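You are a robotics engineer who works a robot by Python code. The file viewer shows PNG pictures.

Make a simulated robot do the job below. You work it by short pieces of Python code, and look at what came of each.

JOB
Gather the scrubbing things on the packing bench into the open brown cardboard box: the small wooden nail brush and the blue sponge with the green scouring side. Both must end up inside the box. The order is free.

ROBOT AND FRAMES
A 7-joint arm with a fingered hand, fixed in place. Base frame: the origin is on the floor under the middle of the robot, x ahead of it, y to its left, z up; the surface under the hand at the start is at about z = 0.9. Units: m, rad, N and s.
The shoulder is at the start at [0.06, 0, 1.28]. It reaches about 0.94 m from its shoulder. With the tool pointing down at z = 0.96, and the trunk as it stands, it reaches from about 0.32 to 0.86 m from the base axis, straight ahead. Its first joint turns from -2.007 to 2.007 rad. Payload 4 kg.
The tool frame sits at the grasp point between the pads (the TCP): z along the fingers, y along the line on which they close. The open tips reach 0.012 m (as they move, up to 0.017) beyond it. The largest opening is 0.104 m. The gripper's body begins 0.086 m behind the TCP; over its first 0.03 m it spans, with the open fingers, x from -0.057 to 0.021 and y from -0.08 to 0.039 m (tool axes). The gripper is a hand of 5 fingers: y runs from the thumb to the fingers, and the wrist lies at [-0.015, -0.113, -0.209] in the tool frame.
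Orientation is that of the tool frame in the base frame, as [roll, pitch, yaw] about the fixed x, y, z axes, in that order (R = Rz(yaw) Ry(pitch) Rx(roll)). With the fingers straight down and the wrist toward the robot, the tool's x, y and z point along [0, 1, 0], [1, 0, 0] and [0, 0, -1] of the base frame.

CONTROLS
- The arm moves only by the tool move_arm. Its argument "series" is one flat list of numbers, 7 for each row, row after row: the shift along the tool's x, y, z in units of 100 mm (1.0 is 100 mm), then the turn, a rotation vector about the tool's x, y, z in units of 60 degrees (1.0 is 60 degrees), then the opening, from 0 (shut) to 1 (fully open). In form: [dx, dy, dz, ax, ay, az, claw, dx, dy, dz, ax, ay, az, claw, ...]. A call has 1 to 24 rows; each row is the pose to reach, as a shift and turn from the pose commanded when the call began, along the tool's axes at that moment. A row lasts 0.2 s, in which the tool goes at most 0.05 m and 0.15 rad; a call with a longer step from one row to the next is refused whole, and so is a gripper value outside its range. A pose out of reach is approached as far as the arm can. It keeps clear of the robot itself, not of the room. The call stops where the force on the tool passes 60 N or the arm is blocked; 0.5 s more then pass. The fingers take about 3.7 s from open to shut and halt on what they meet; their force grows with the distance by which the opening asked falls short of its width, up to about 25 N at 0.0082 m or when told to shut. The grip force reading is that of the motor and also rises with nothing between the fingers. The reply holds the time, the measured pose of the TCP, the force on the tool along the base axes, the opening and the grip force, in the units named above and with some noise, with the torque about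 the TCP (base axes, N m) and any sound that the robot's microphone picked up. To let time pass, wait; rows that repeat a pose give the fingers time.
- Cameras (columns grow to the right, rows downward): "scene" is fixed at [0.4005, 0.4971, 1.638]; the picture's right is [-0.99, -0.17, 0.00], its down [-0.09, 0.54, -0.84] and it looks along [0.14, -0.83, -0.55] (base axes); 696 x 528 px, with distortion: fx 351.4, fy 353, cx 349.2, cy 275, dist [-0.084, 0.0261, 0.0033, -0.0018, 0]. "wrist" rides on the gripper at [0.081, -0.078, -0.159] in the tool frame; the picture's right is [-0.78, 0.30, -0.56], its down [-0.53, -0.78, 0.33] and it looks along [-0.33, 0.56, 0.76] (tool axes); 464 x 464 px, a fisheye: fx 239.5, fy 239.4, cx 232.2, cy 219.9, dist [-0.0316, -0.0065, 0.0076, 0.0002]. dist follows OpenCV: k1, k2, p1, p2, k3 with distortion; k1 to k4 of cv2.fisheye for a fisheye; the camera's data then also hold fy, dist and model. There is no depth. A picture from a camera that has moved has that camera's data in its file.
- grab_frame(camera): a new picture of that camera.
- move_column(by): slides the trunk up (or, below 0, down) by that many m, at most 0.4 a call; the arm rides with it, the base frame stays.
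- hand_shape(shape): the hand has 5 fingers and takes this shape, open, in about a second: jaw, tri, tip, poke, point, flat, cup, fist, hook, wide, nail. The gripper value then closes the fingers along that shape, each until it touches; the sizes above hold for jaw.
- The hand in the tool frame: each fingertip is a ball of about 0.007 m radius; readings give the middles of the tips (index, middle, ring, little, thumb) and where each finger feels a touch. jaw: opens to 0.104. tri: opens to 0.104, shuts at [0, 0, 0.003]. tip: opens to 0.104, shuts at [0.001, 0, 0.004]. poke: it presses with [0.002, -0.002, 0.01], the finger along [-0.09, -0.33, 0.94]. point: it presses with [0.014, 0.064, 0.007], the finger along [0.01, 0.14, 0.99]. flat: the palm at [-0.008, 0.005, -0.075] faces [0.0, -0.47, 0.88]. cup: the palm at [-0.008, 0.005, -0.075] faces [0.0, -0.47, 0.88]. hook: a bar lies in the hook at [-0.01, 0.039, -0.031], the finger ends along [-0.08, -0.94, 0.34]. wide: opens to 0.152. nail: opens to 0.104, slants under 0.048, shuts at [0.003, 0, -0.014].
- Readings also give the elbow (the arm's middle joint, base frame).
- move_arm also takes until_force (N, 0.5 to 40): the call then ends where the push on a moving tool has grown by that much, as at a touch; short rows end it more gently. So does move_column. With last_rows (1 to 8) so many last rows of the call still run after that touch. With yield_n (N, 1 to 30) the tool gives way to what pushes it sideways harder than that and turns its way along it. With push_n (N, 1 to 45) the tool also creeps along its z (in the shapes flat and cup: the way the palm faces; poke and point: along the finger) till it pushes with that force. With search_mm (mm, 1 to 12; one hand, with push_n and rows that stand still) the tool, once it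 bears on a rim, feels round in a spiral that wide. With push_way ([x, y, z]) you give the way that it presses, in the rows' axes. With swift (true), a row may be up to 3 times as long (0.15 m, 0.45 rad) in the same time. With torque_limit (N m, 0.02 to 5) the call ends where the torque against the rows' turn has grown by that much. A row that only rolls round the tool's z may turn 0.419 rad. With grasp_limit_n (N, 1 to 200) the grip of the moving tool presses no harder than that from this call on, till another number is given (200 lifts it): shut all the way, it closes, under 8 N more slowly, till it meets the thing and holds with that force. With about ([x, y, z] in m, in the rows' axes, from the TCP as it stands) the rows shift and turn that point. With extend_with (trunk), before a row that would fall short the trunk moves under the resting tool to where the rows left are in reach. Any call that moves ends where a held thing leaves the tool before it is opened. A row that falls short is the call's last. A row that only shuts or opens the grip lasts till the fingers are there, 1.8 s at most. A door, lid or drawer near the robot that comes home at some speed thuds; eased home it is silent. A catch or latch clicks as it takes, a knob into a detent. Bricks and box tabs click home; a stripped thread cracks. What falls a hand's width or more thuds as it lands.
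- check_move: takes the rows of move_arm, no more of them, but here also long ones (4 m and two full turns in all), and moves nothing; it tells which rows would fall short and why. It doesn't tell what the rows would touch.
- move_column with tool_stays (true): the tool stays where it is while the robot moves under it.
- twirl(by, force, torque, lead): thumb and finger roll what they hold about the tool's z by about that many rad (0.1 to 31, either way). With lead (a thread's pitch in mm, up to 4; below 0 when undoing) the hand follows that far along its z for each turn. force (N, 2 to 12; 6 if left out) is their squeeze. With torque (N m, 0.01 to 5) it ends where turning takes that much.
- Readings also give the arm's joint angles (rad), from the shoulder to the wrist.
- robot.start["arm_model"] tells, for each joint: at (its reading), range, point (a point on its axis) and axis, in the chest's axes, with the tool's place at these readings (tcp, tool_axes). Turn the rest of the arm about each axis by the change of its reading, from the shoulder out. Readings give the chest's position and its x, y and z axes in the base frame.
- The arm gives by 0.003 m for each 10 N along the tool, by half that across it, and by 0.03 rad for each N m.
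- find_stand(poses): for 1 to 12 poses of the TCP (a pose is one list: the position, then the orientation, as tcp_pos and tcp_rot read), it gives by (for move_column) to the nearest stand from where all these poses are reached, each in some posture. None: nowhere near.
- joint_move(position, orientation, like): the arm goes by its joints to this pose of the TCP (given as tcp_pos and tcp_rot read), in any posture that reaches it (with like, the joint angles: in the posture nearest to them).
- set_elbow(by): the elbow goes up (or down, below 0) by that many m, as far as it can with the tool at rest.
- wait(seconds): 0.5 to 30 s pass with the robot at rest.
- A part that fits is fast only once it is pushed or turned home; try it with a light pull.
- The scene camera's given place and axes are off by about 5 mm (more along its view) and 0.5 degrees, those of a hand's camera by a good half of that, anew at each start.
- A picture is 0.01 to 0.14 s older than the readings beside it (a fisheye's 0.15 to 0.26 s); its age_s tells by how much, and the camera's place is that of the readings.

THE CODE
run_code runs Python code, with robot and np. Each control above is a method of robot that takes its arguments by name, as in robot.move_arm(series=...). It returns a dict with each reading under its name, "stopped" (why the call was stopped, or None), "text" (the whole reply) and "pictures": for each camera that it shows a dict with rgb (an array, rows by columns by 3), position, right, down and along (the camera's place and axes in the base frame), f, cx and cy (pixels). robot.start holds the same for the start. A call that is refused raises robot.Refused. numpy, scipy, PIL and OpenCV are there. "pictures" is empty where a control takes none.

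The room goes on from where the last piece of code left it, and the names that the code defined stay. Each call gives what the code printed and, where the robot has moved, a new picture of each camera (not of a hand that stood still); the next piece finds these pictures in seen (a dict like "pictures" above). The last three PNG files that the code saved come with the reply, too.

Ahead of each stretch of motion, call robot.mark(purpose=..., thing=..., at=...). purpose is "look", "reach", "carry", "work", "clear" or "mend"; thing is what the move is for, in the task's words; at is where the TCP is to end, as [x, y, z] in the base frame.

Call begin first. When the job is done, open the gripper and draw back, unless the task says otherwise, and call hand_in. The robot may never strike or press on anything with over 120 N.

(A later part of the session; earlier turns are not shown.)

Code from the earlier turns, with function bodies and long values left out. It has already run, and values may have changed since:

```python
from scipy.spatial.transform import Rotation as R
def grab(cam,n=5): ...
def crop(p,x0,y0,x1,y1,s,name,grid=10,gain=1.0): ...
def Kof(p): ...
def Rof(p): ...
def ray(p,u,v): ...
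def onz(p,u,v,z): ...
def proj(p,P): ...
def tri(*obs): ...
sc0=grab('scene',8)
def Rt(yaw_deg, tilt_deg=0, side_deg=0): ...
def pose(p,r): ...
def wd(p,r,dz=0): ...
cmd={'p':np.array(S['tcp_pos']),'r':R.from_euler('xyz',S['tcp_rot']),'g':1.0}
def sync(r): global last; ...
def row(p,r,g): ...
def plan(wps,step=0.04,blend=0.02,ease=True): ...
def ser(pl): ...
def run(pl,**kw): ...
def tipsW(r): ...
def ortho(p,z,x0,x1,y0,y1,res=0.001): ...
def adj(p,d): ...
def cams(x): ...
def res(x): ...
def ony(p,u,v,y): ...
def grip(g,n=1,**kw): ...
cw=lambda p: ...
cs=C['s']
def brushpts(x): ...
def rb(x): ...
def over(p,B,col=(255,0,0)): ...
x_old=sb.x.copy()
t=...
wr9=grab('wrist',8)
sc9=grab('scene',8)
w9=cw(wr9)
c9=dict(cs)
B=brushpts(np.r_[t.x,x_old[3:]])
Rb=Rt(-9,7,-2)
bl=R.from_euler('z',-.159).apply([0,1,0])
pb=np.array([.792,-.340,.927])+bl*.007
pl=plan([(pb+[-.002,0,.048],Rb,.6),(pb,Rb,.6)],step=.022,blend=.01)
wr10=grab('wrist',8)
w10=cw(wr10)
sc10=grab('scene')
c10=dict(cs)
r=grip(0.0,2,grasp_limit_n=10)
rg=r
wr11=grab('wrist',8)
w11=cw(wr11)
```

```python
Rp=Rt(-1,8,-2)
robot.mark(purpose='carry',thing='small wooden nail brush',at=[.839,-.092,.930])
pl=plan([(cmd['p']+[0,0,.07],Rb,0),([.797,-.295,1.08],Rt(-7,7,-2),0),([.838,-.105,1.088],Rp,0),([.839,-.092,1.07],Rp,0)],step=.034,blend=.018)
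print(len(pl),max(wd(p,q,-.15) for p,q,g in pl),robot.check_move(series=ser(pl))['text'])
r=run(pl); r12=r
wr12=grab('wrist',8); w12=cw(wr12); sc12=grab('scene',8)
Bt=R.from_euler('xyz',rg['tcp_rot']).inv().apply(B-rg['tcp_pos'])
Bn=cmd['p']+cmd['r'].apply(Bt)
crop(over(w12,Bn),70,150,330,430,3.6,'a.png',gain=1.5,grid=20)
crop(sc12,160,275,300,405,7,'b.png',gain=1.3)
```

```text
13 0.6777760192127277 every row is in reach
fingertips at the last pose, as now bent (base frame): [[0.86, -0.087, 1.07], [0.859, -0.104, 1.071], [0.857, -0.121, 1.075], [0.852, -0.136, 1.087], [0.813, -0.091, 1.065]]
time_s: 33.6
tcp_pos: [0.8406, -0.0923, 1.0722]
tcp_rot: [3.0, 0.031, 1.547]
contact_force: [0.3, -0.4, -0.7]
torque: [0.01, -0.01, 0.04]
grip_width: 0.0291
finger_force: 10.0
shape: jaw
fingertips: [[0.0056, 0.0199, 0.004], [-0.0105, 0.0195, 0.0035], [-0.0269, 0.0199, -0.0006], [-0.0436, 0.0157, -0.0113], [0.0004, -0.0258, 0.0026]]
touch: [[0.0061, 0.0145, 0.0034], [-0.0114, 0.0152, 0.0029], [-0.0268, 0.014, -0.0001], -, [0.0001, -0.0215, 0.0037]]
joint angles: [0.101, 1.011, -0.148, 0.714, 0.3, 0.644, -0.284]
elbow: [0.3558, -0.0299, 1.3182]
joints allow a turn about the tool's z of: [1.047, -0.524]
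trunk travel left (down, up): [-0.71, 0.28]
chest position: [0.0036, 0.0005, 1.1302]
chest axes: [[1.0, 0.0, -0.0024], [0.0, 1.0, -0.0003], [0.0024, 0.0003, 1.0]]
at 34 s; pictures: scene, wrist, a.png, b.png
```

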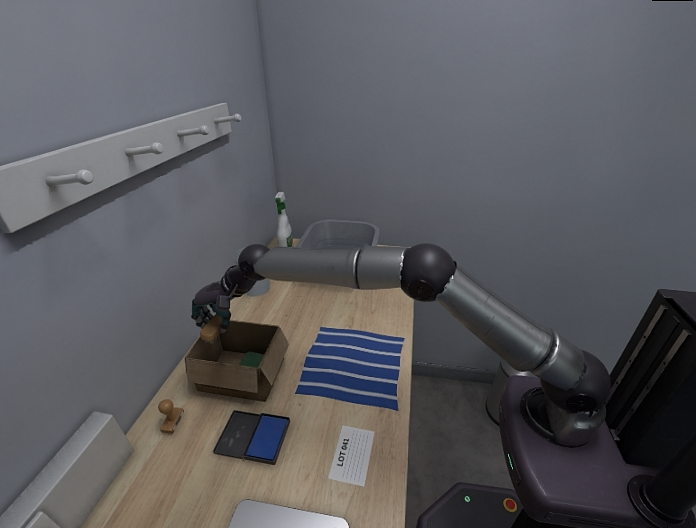

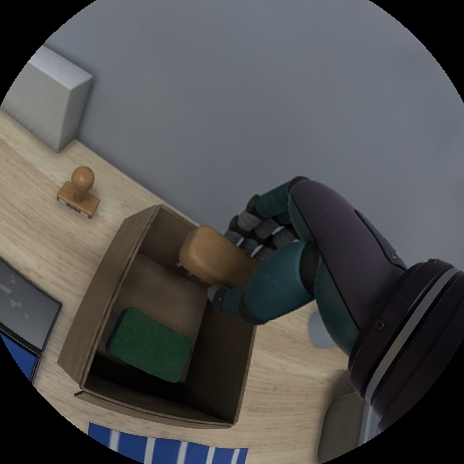

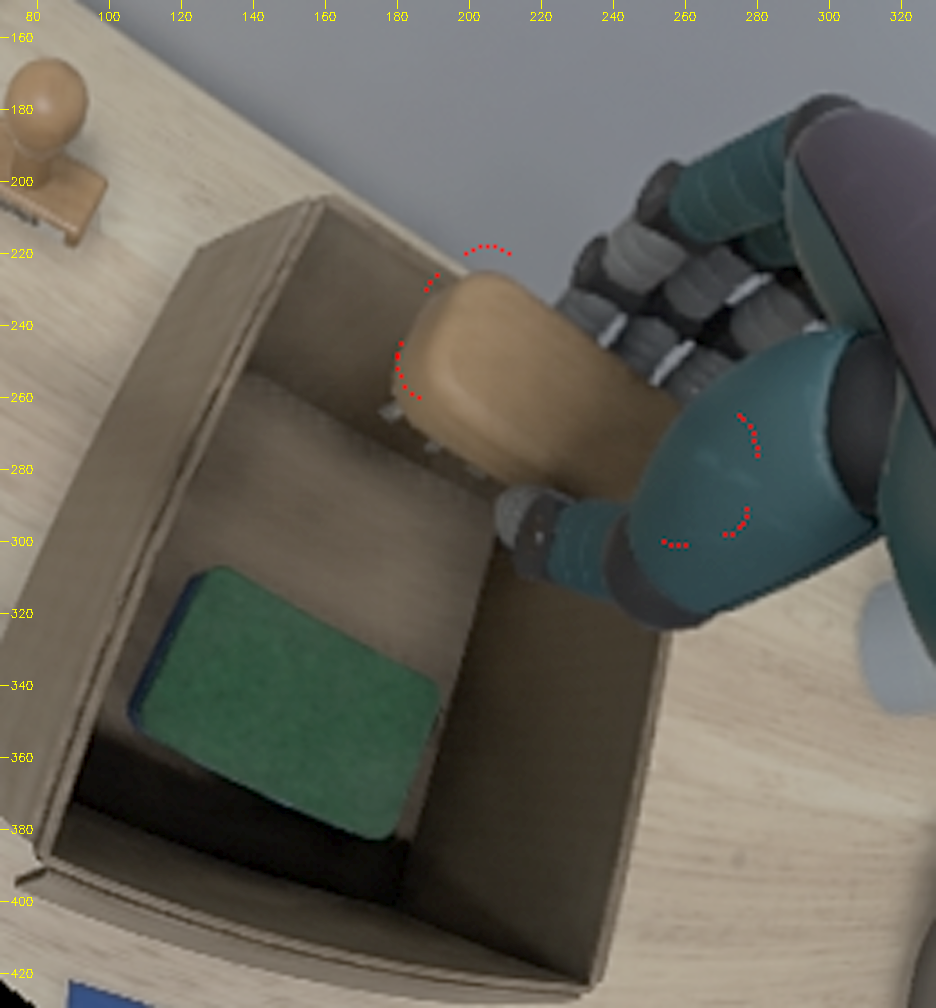

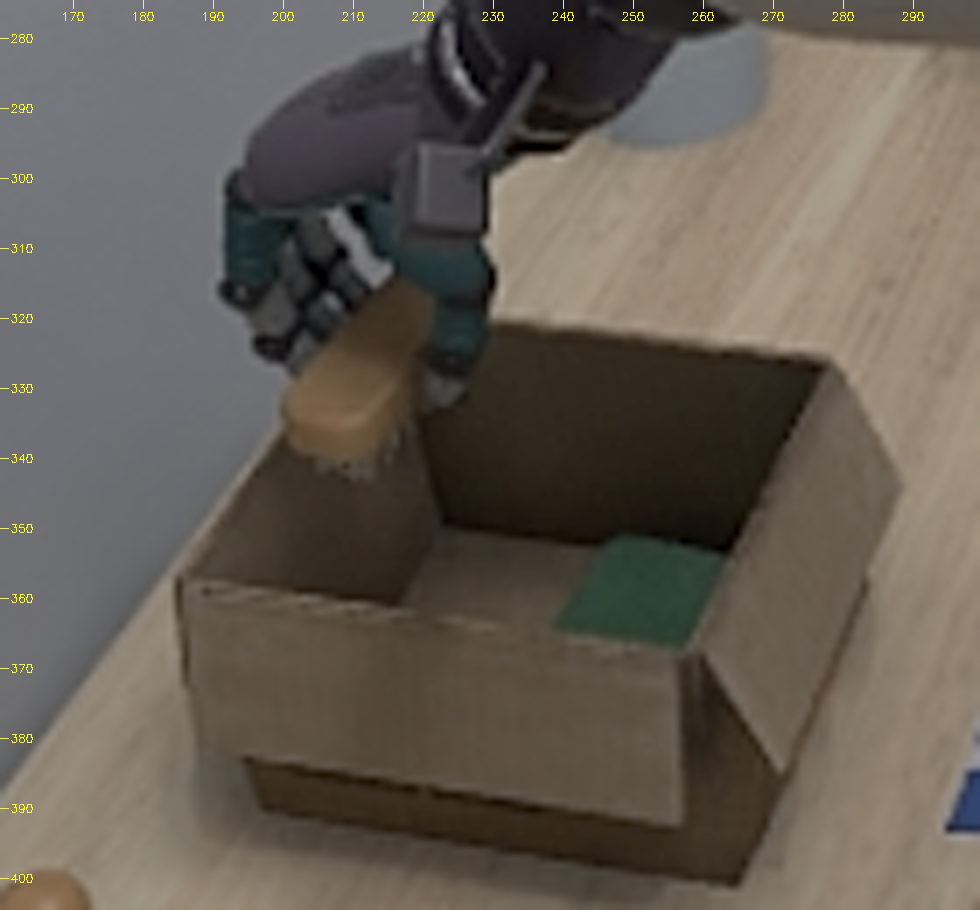

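```python
print('sponge',np.array([onz(w12,*q,.935) for q in [(131,306),(160,323),(191,339)]]))
print('rim',np.array([onz(w12,*q,1.021) for q in [(160.5,207),(195,227),(84,386),(233,423),(254,328)]]))
print('floor',np.array([onz(w12,*q,.904) for q in [(140,252),(206,288),(181,401)]]))
print('knuckles',ony(cs,190.8,316,-.084),ony(cs,191.5,301,-.08),'thumb',ony(cs,226,330,-.091),ony(cs,228.5,325,-.091),ony(cs,230,314,-.088))
print('brush end',tri((cs,207.5,335.5),(w12,190,241)))
```

```text
sponge [[ 0.8048 -0.0608  0.935 ]
 [ 0.8013 -0.1021  0.935 ]
 [ 0.7974 -0.1489  0.935 ]]
rim [[ 0.8883 -0.0299  1.021 ]
 [ 0.8912 -0.0726  1.021 ]
 [ 0.705  -0.0298  1.021 ]
 [ 0.7041 -0.1734  1.021 ]
 [ 0.8152 -0.1753  1.021 ]]
floor [[ 0.8892 -0.0484  0.904 ]
 [ 0.8906 -0.166   0.904 ]
 [ 0.7071 -0.1753  0.904 ]]
knuckles [ 0.887  -0.084   1.1014] [ 0.8689 -0.08    1.1517] thumb [ 0.8061 -0.091   1.0631] [ 0.7958 -0.091   1.0806] [ 0.7826 -0.088   1.1187]
brush end (array([ 0.8342, -0.0539,  1.075 ]), [0.001310029295816366, 0.001310029295816202])
at 34 s; pictures: none, as the robot has not moved
```

```python
pp=np.array([.8355,-.093,.928])
robot.mark(purpose='carry',thing='small wooden nail brush',at=[float(v) for v in pp])
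pl=plan([([.834,-.093,1.03],Rp,0),([.835,-.093,.948],Rp,0)],step=.022,blend=.008)
r=run(pl)
if r['stopped'] is None and np.linalg.norm(r['contact_force'])<3:
    r=run(plan([(pp,Rp,0)],step=.005,ease=False),until_force=3)
wr13=grab('wrist',8); sc13=grab('scene')
crop(wr13,110,110,370,400,3.6,'a.png',gain=1.8,grid=20)
crop(sc13,160,275,300,405,7,'b.png',gain=1.3)
```

```text
time_s: 35.8
tcp_pos: [0.8338, -0.0936, 0.9473]
tcp_rot: [2.998, 0.037, 1.548]
contact_force: [0.2, 0.0, -0.1]
torque: [-0.01, 0.07, -0.04]
grip_width: 0.0273
finger_force: 10.0
shape: jaw
fingertips: [[0.0056, 0.0199, 0.004], [-0.0095, 0.0206, 0.0034], [-0.0277, 0.0202, -0.0002], [-0.0432, 0.0151, -0.0114], [0.0013, -0.0257, 0.003]]
touch: [[0.0057, 0.0159, 0.0041], [-0.0101, 0.0151, 0.0036], [-0.0266, 0.0136, -0.0011], -, [0.0007, -0.021, 0.0036]]
joint angles: [0.124, 1.126, -0.073, 0.86, 0.316, 0.379, -0.367]
elbow: [0.3773, -0.0412, 1.2812]
joints allow a turn about the tool's z of: [1.222, -0.698]
trunk travel left (down, up): [-0.71, 0.28]
chest position: [0.0036, 0.0005, 1.1302]
chest axes: [[1.0, 0.0, -0.0024], [0.0, 1.0, -0.0003], [0.0024, 0.0003, 1.0]]
time_s: 37.5
tcp_pos: [0.8351, -0.0931, 0.9331]
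tcp_rot: [3.005, 0.032, 1.546]
contact_force: [0.6, 0.1, 2.5]
torque: [0.05, 0.05, 0.02]
grip_width: 0.0265
finger_force: 9.6
shape: jaw
fingertips: [[0.0058, 0.021, 0.0045], [-0.0095, 0.0206, 0.0034], [-0.0277, 0.0202, -0.0002], [-0.0432, 0.0151, -0.0114], [0.0013, -0.0257, 0.003]]
touch: [[0.0056, 0.0156, 0.0032], [-0.0102, 0.0146, 0.0036], [-0.0276, 0.0144, -0.0009], -, [0.0012, -0.0204, 0.0045]]
joint angles: [0.127, 1.157, -0.068, 0.841, 0.316, 0.375, -0.368]
elbow: [0.3774, -0.0381, 1.2716]
joints allow a turn about the tool's z of: [1.222, -0.698]
trunk travel left (down, up): [-0.71, 0.28]
chest position: [0.0035, 0.0004, 1.1302]
chest axes: [[1.0, 0.0, -0.0023], [0.0, 1.0, -0.0003], [0.0023, 0.0003, 1.0]]
stopped in row 4: the force on the tool changed by as much as was asked; the commanded pose now lies on the row's line, as far along as the tool got
at 37 s; pictures: scene, wrist, a.png, b.png
```

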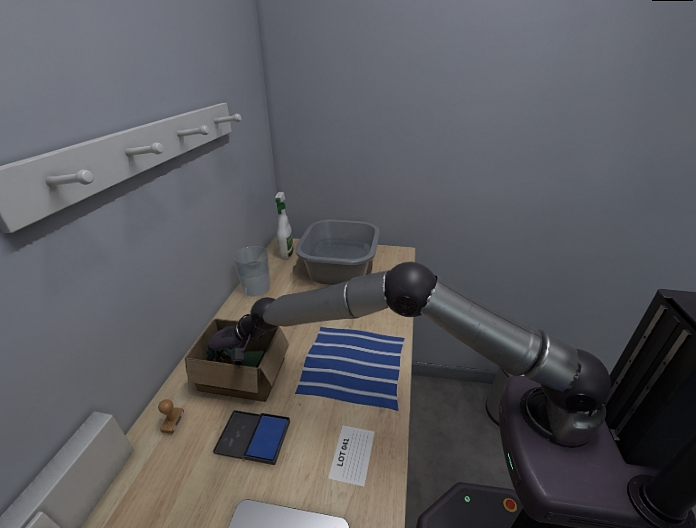

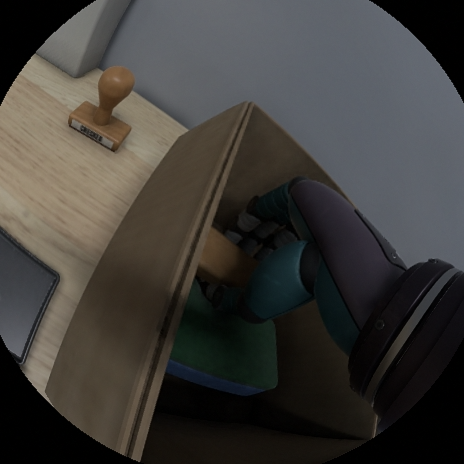

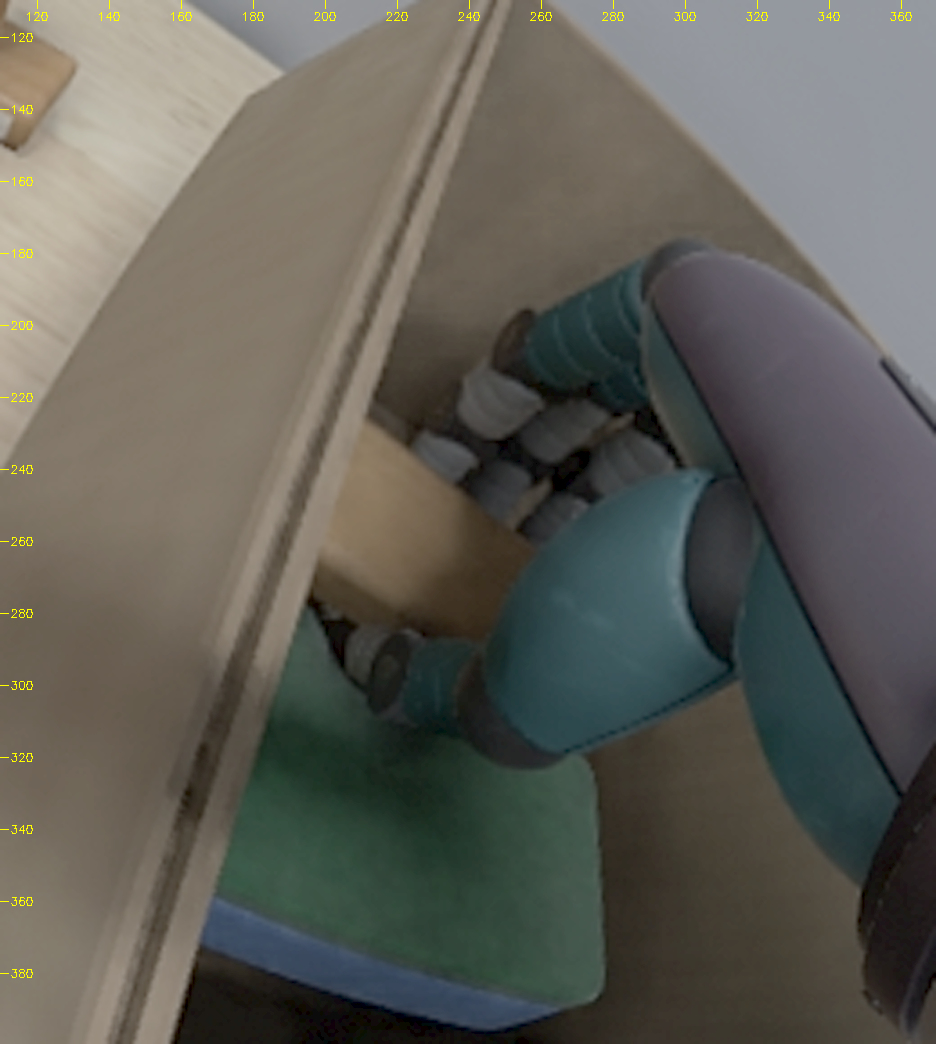

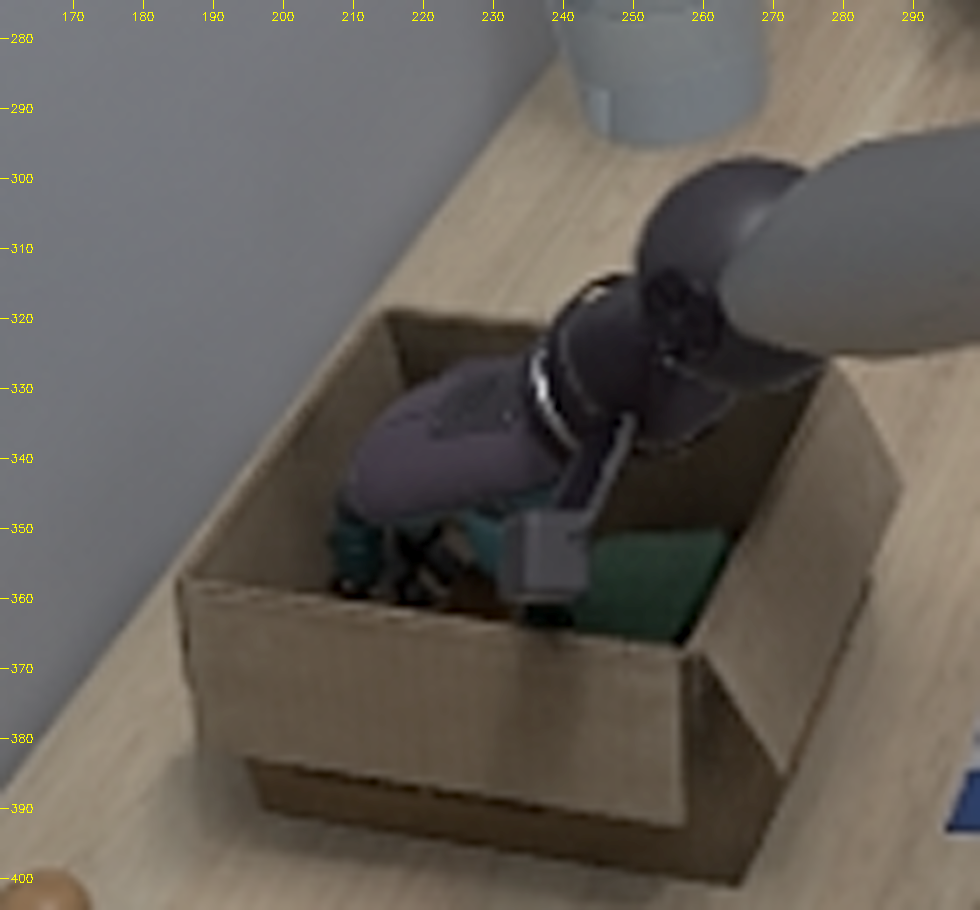

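```python
robot.mark(purpose='clear',thing='small wooden nail brush',at=[.72,-.11,1.17])
r=grip(0.42,2)
wr14=grab('wrist',8)
crop(wr14,110,110,370,400,3.6,'a.png',gain=1.8,grid=20)
```

```text
time_s: 38.7
tcp_pos: [0.8344, -0.0914, 0.9335]
tcp_rot: [3.003, 0.033, 1.547]
contact_force: [-2.1, 0.1, 1.9]
mean force: [-0.1, 0.36, 1.91]
torque: [0.05, 0.02, -0.02]
grip_width: 0.0444
finger_force: 0.1
shape: jaw
fingertips: [[0.0061, 0.0286, 0.0041], [-0.011, 0.0287, 0.0038], [-0.0281, 0.0291, 0.0002], [-0.0432, 0.031, -0.0116], [0.0002, -0.0298, 0.0033]]
touch: [-, [-0.0115, 0.0611, -0.0331], -, -, -]
joint angles: [0.127, 1.155, -0.066, 0.845, 0.316, 0.37, -0.368]
elbow: [0.3784, -0.0435, 1.2723]
joints allow a turn about the tool's z of: [1.222, -0.698]
trunk travel left (down, up): [-0.71, 0.28]
chest position: [0.0031, 0.0005, 1.1302]
chest axes: [[1.0, 0.0, -0.002], [0.0, 1.0, -0.0004], [0.002, 0.0004, 1.0]]
at 39 s; pictures: scene, wrist, a.png
```

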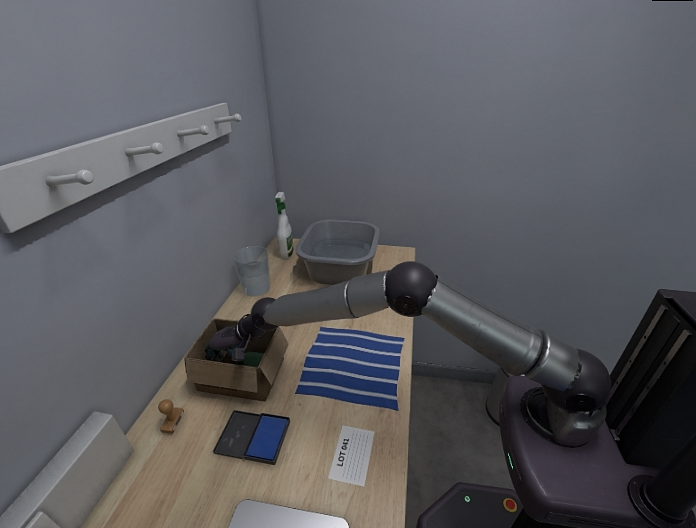

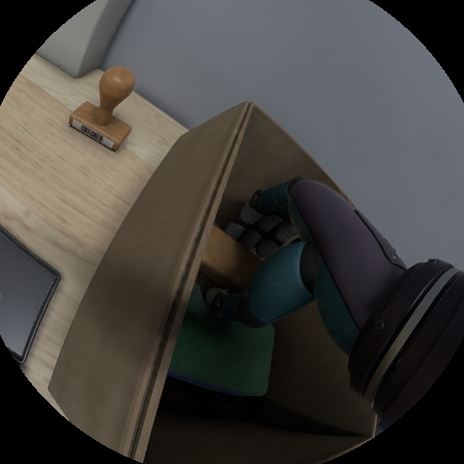

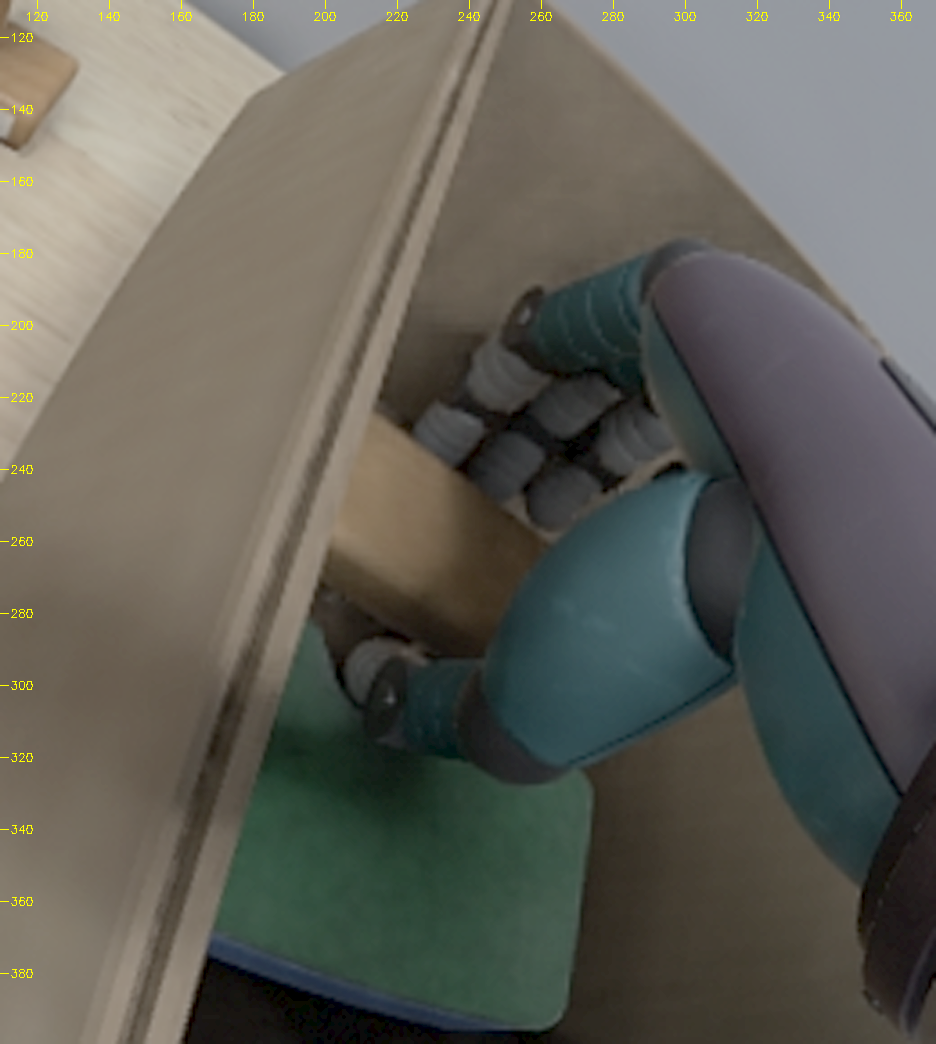

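```python
robot.mark(purpose='clear',thing='small wooden nail brush',at=[.74,-.12,1.18])
p0=cmd['p'].copy()
pl=plan([(p0+[-.003,0,.022],Rp,.42),(p0+[-.018,0,.06],Rp,.42),([.805,-.093,1.07],Rt(0,5,-1),.5),([.74,-.12,1.18],Rt(0),1.0)],step=.026,blend=.008)
r=run(pl)
wr15=grab('wrist',8); sc15=grab('scene',8); w15=cw(wr15)
crop(wr15,100,150,280,340,5,'a.png',gain=1.5,grid=20)
crop(sc15,170,295,310,415,7,'b.png',gain=1.3)
d=np.abs(sc15['rgb'].astype(float)/sc15['rgb'][400:500,180:400].mean()-sc0['rgb']/sc0['rgb'][400:500,180:400].mean())*300
crop({'rgb':np.clip(d,0,255).astype(np.uint8)},130,170,430,520,3,'c.png',grid=50)
```

```text
time_s: 42.0
tcp_pos: [0.7401, -0.1215, 1.1791]
tcp_rot: [-3.141, 0.001, 1.567]
contact_force: [-0.2, -0.1, 0.2]
torque: [-0.01, -0.02, -0.01]
grip_width: 0.0991
finger_force: 0.1
shape: jaw
fingertips: [[0.0062, 0.057, 0.003], [-0.011, 0.0589, 0.0039], [-0.0283, 0.0602, 0.0004], [-0.0423, 0.0574, -0.019], [-0.0001, -0.0595, 0.0012]]
joint angles: [0.192, 0.717, -0.101, 0.873, 0.265, 0.932, -0.335]
elbow: [0.2834, -0.0454, 1.3942]
joints allow a turn about the tool's z of: [1.396, -0.698]
trunk travel left (down, up): [-0.71, 0.28]
chest position: [0.0031, 0.0003, 1.1302]
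chest axes: [[1.0, 0.0, -0.0019], [0.0, 1.0, -0.0002], [0.0019, 0.0002, 1.0]]
at 42 s; pictures: scene, wrist, a.png, b.png, c.png
```

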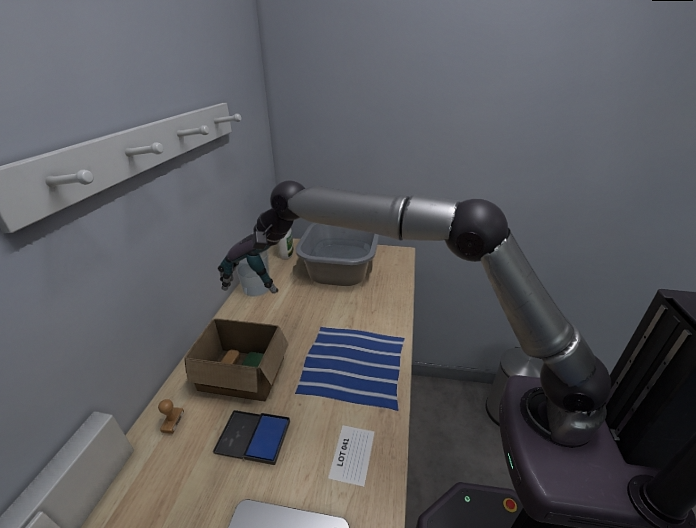

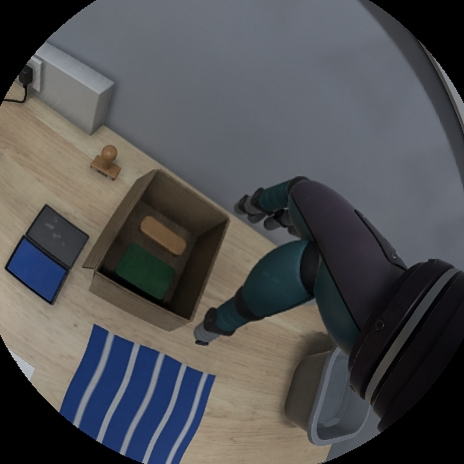

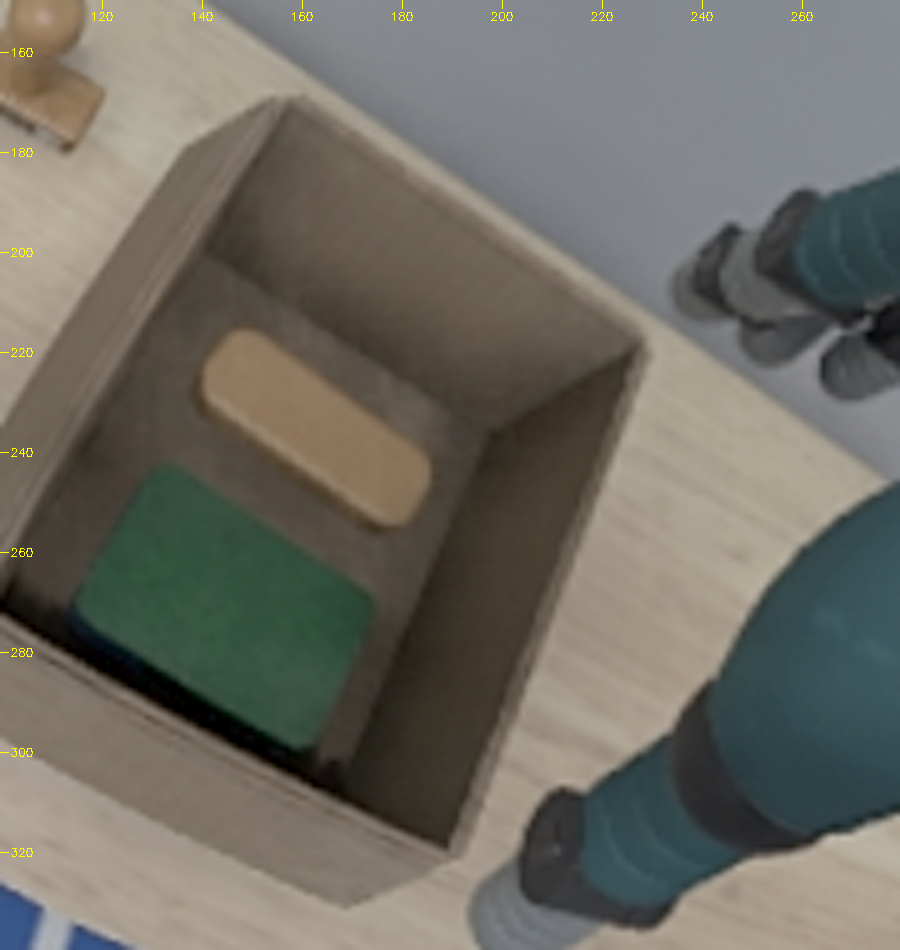

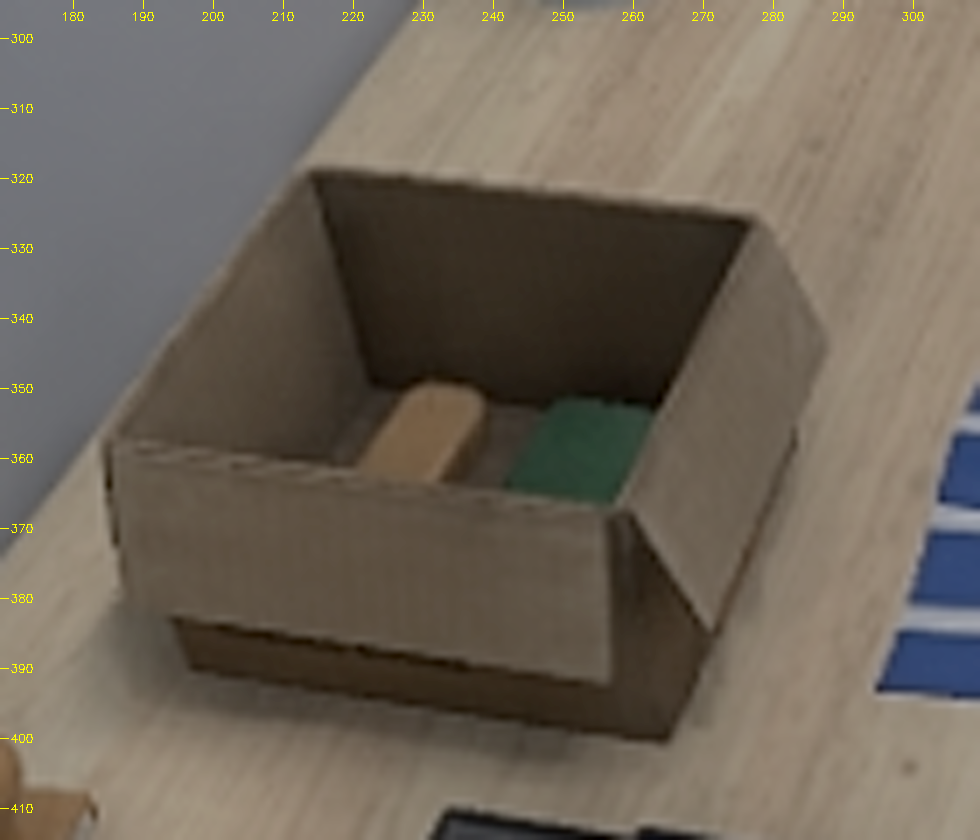

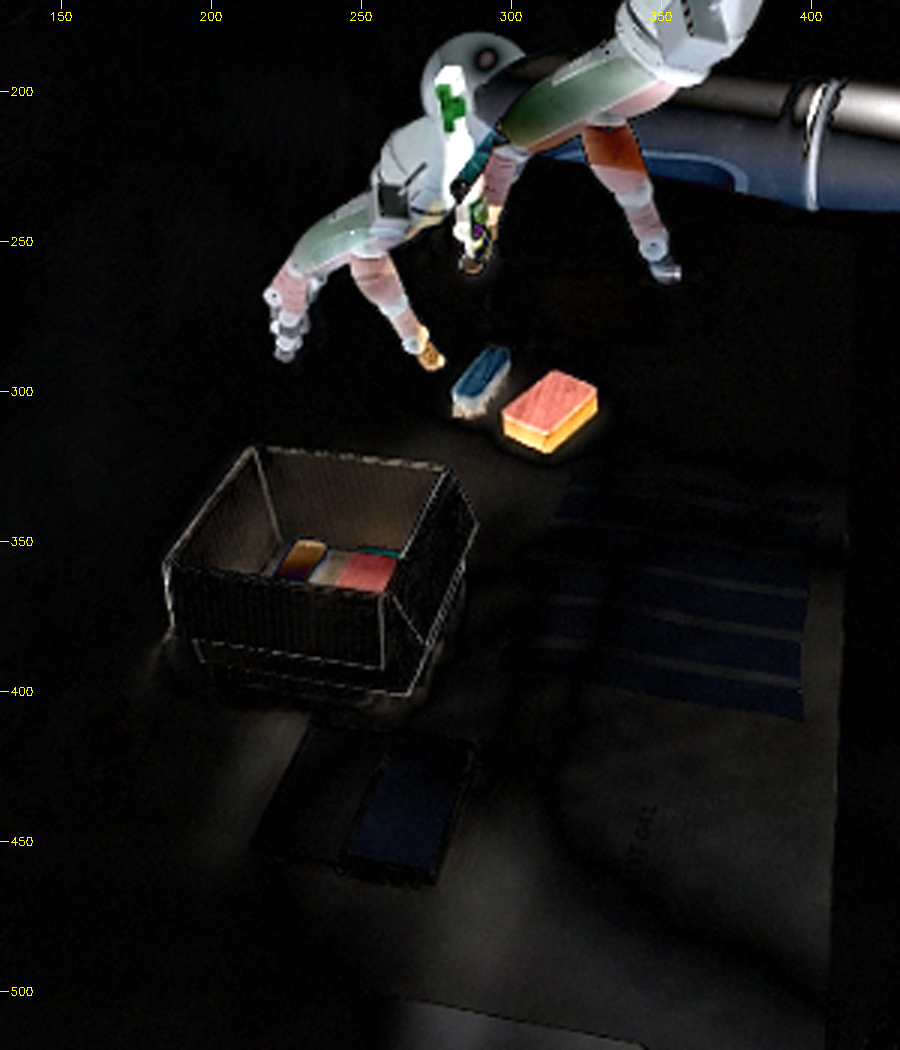

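Request:
hand_in()

```text
Handed in.
```

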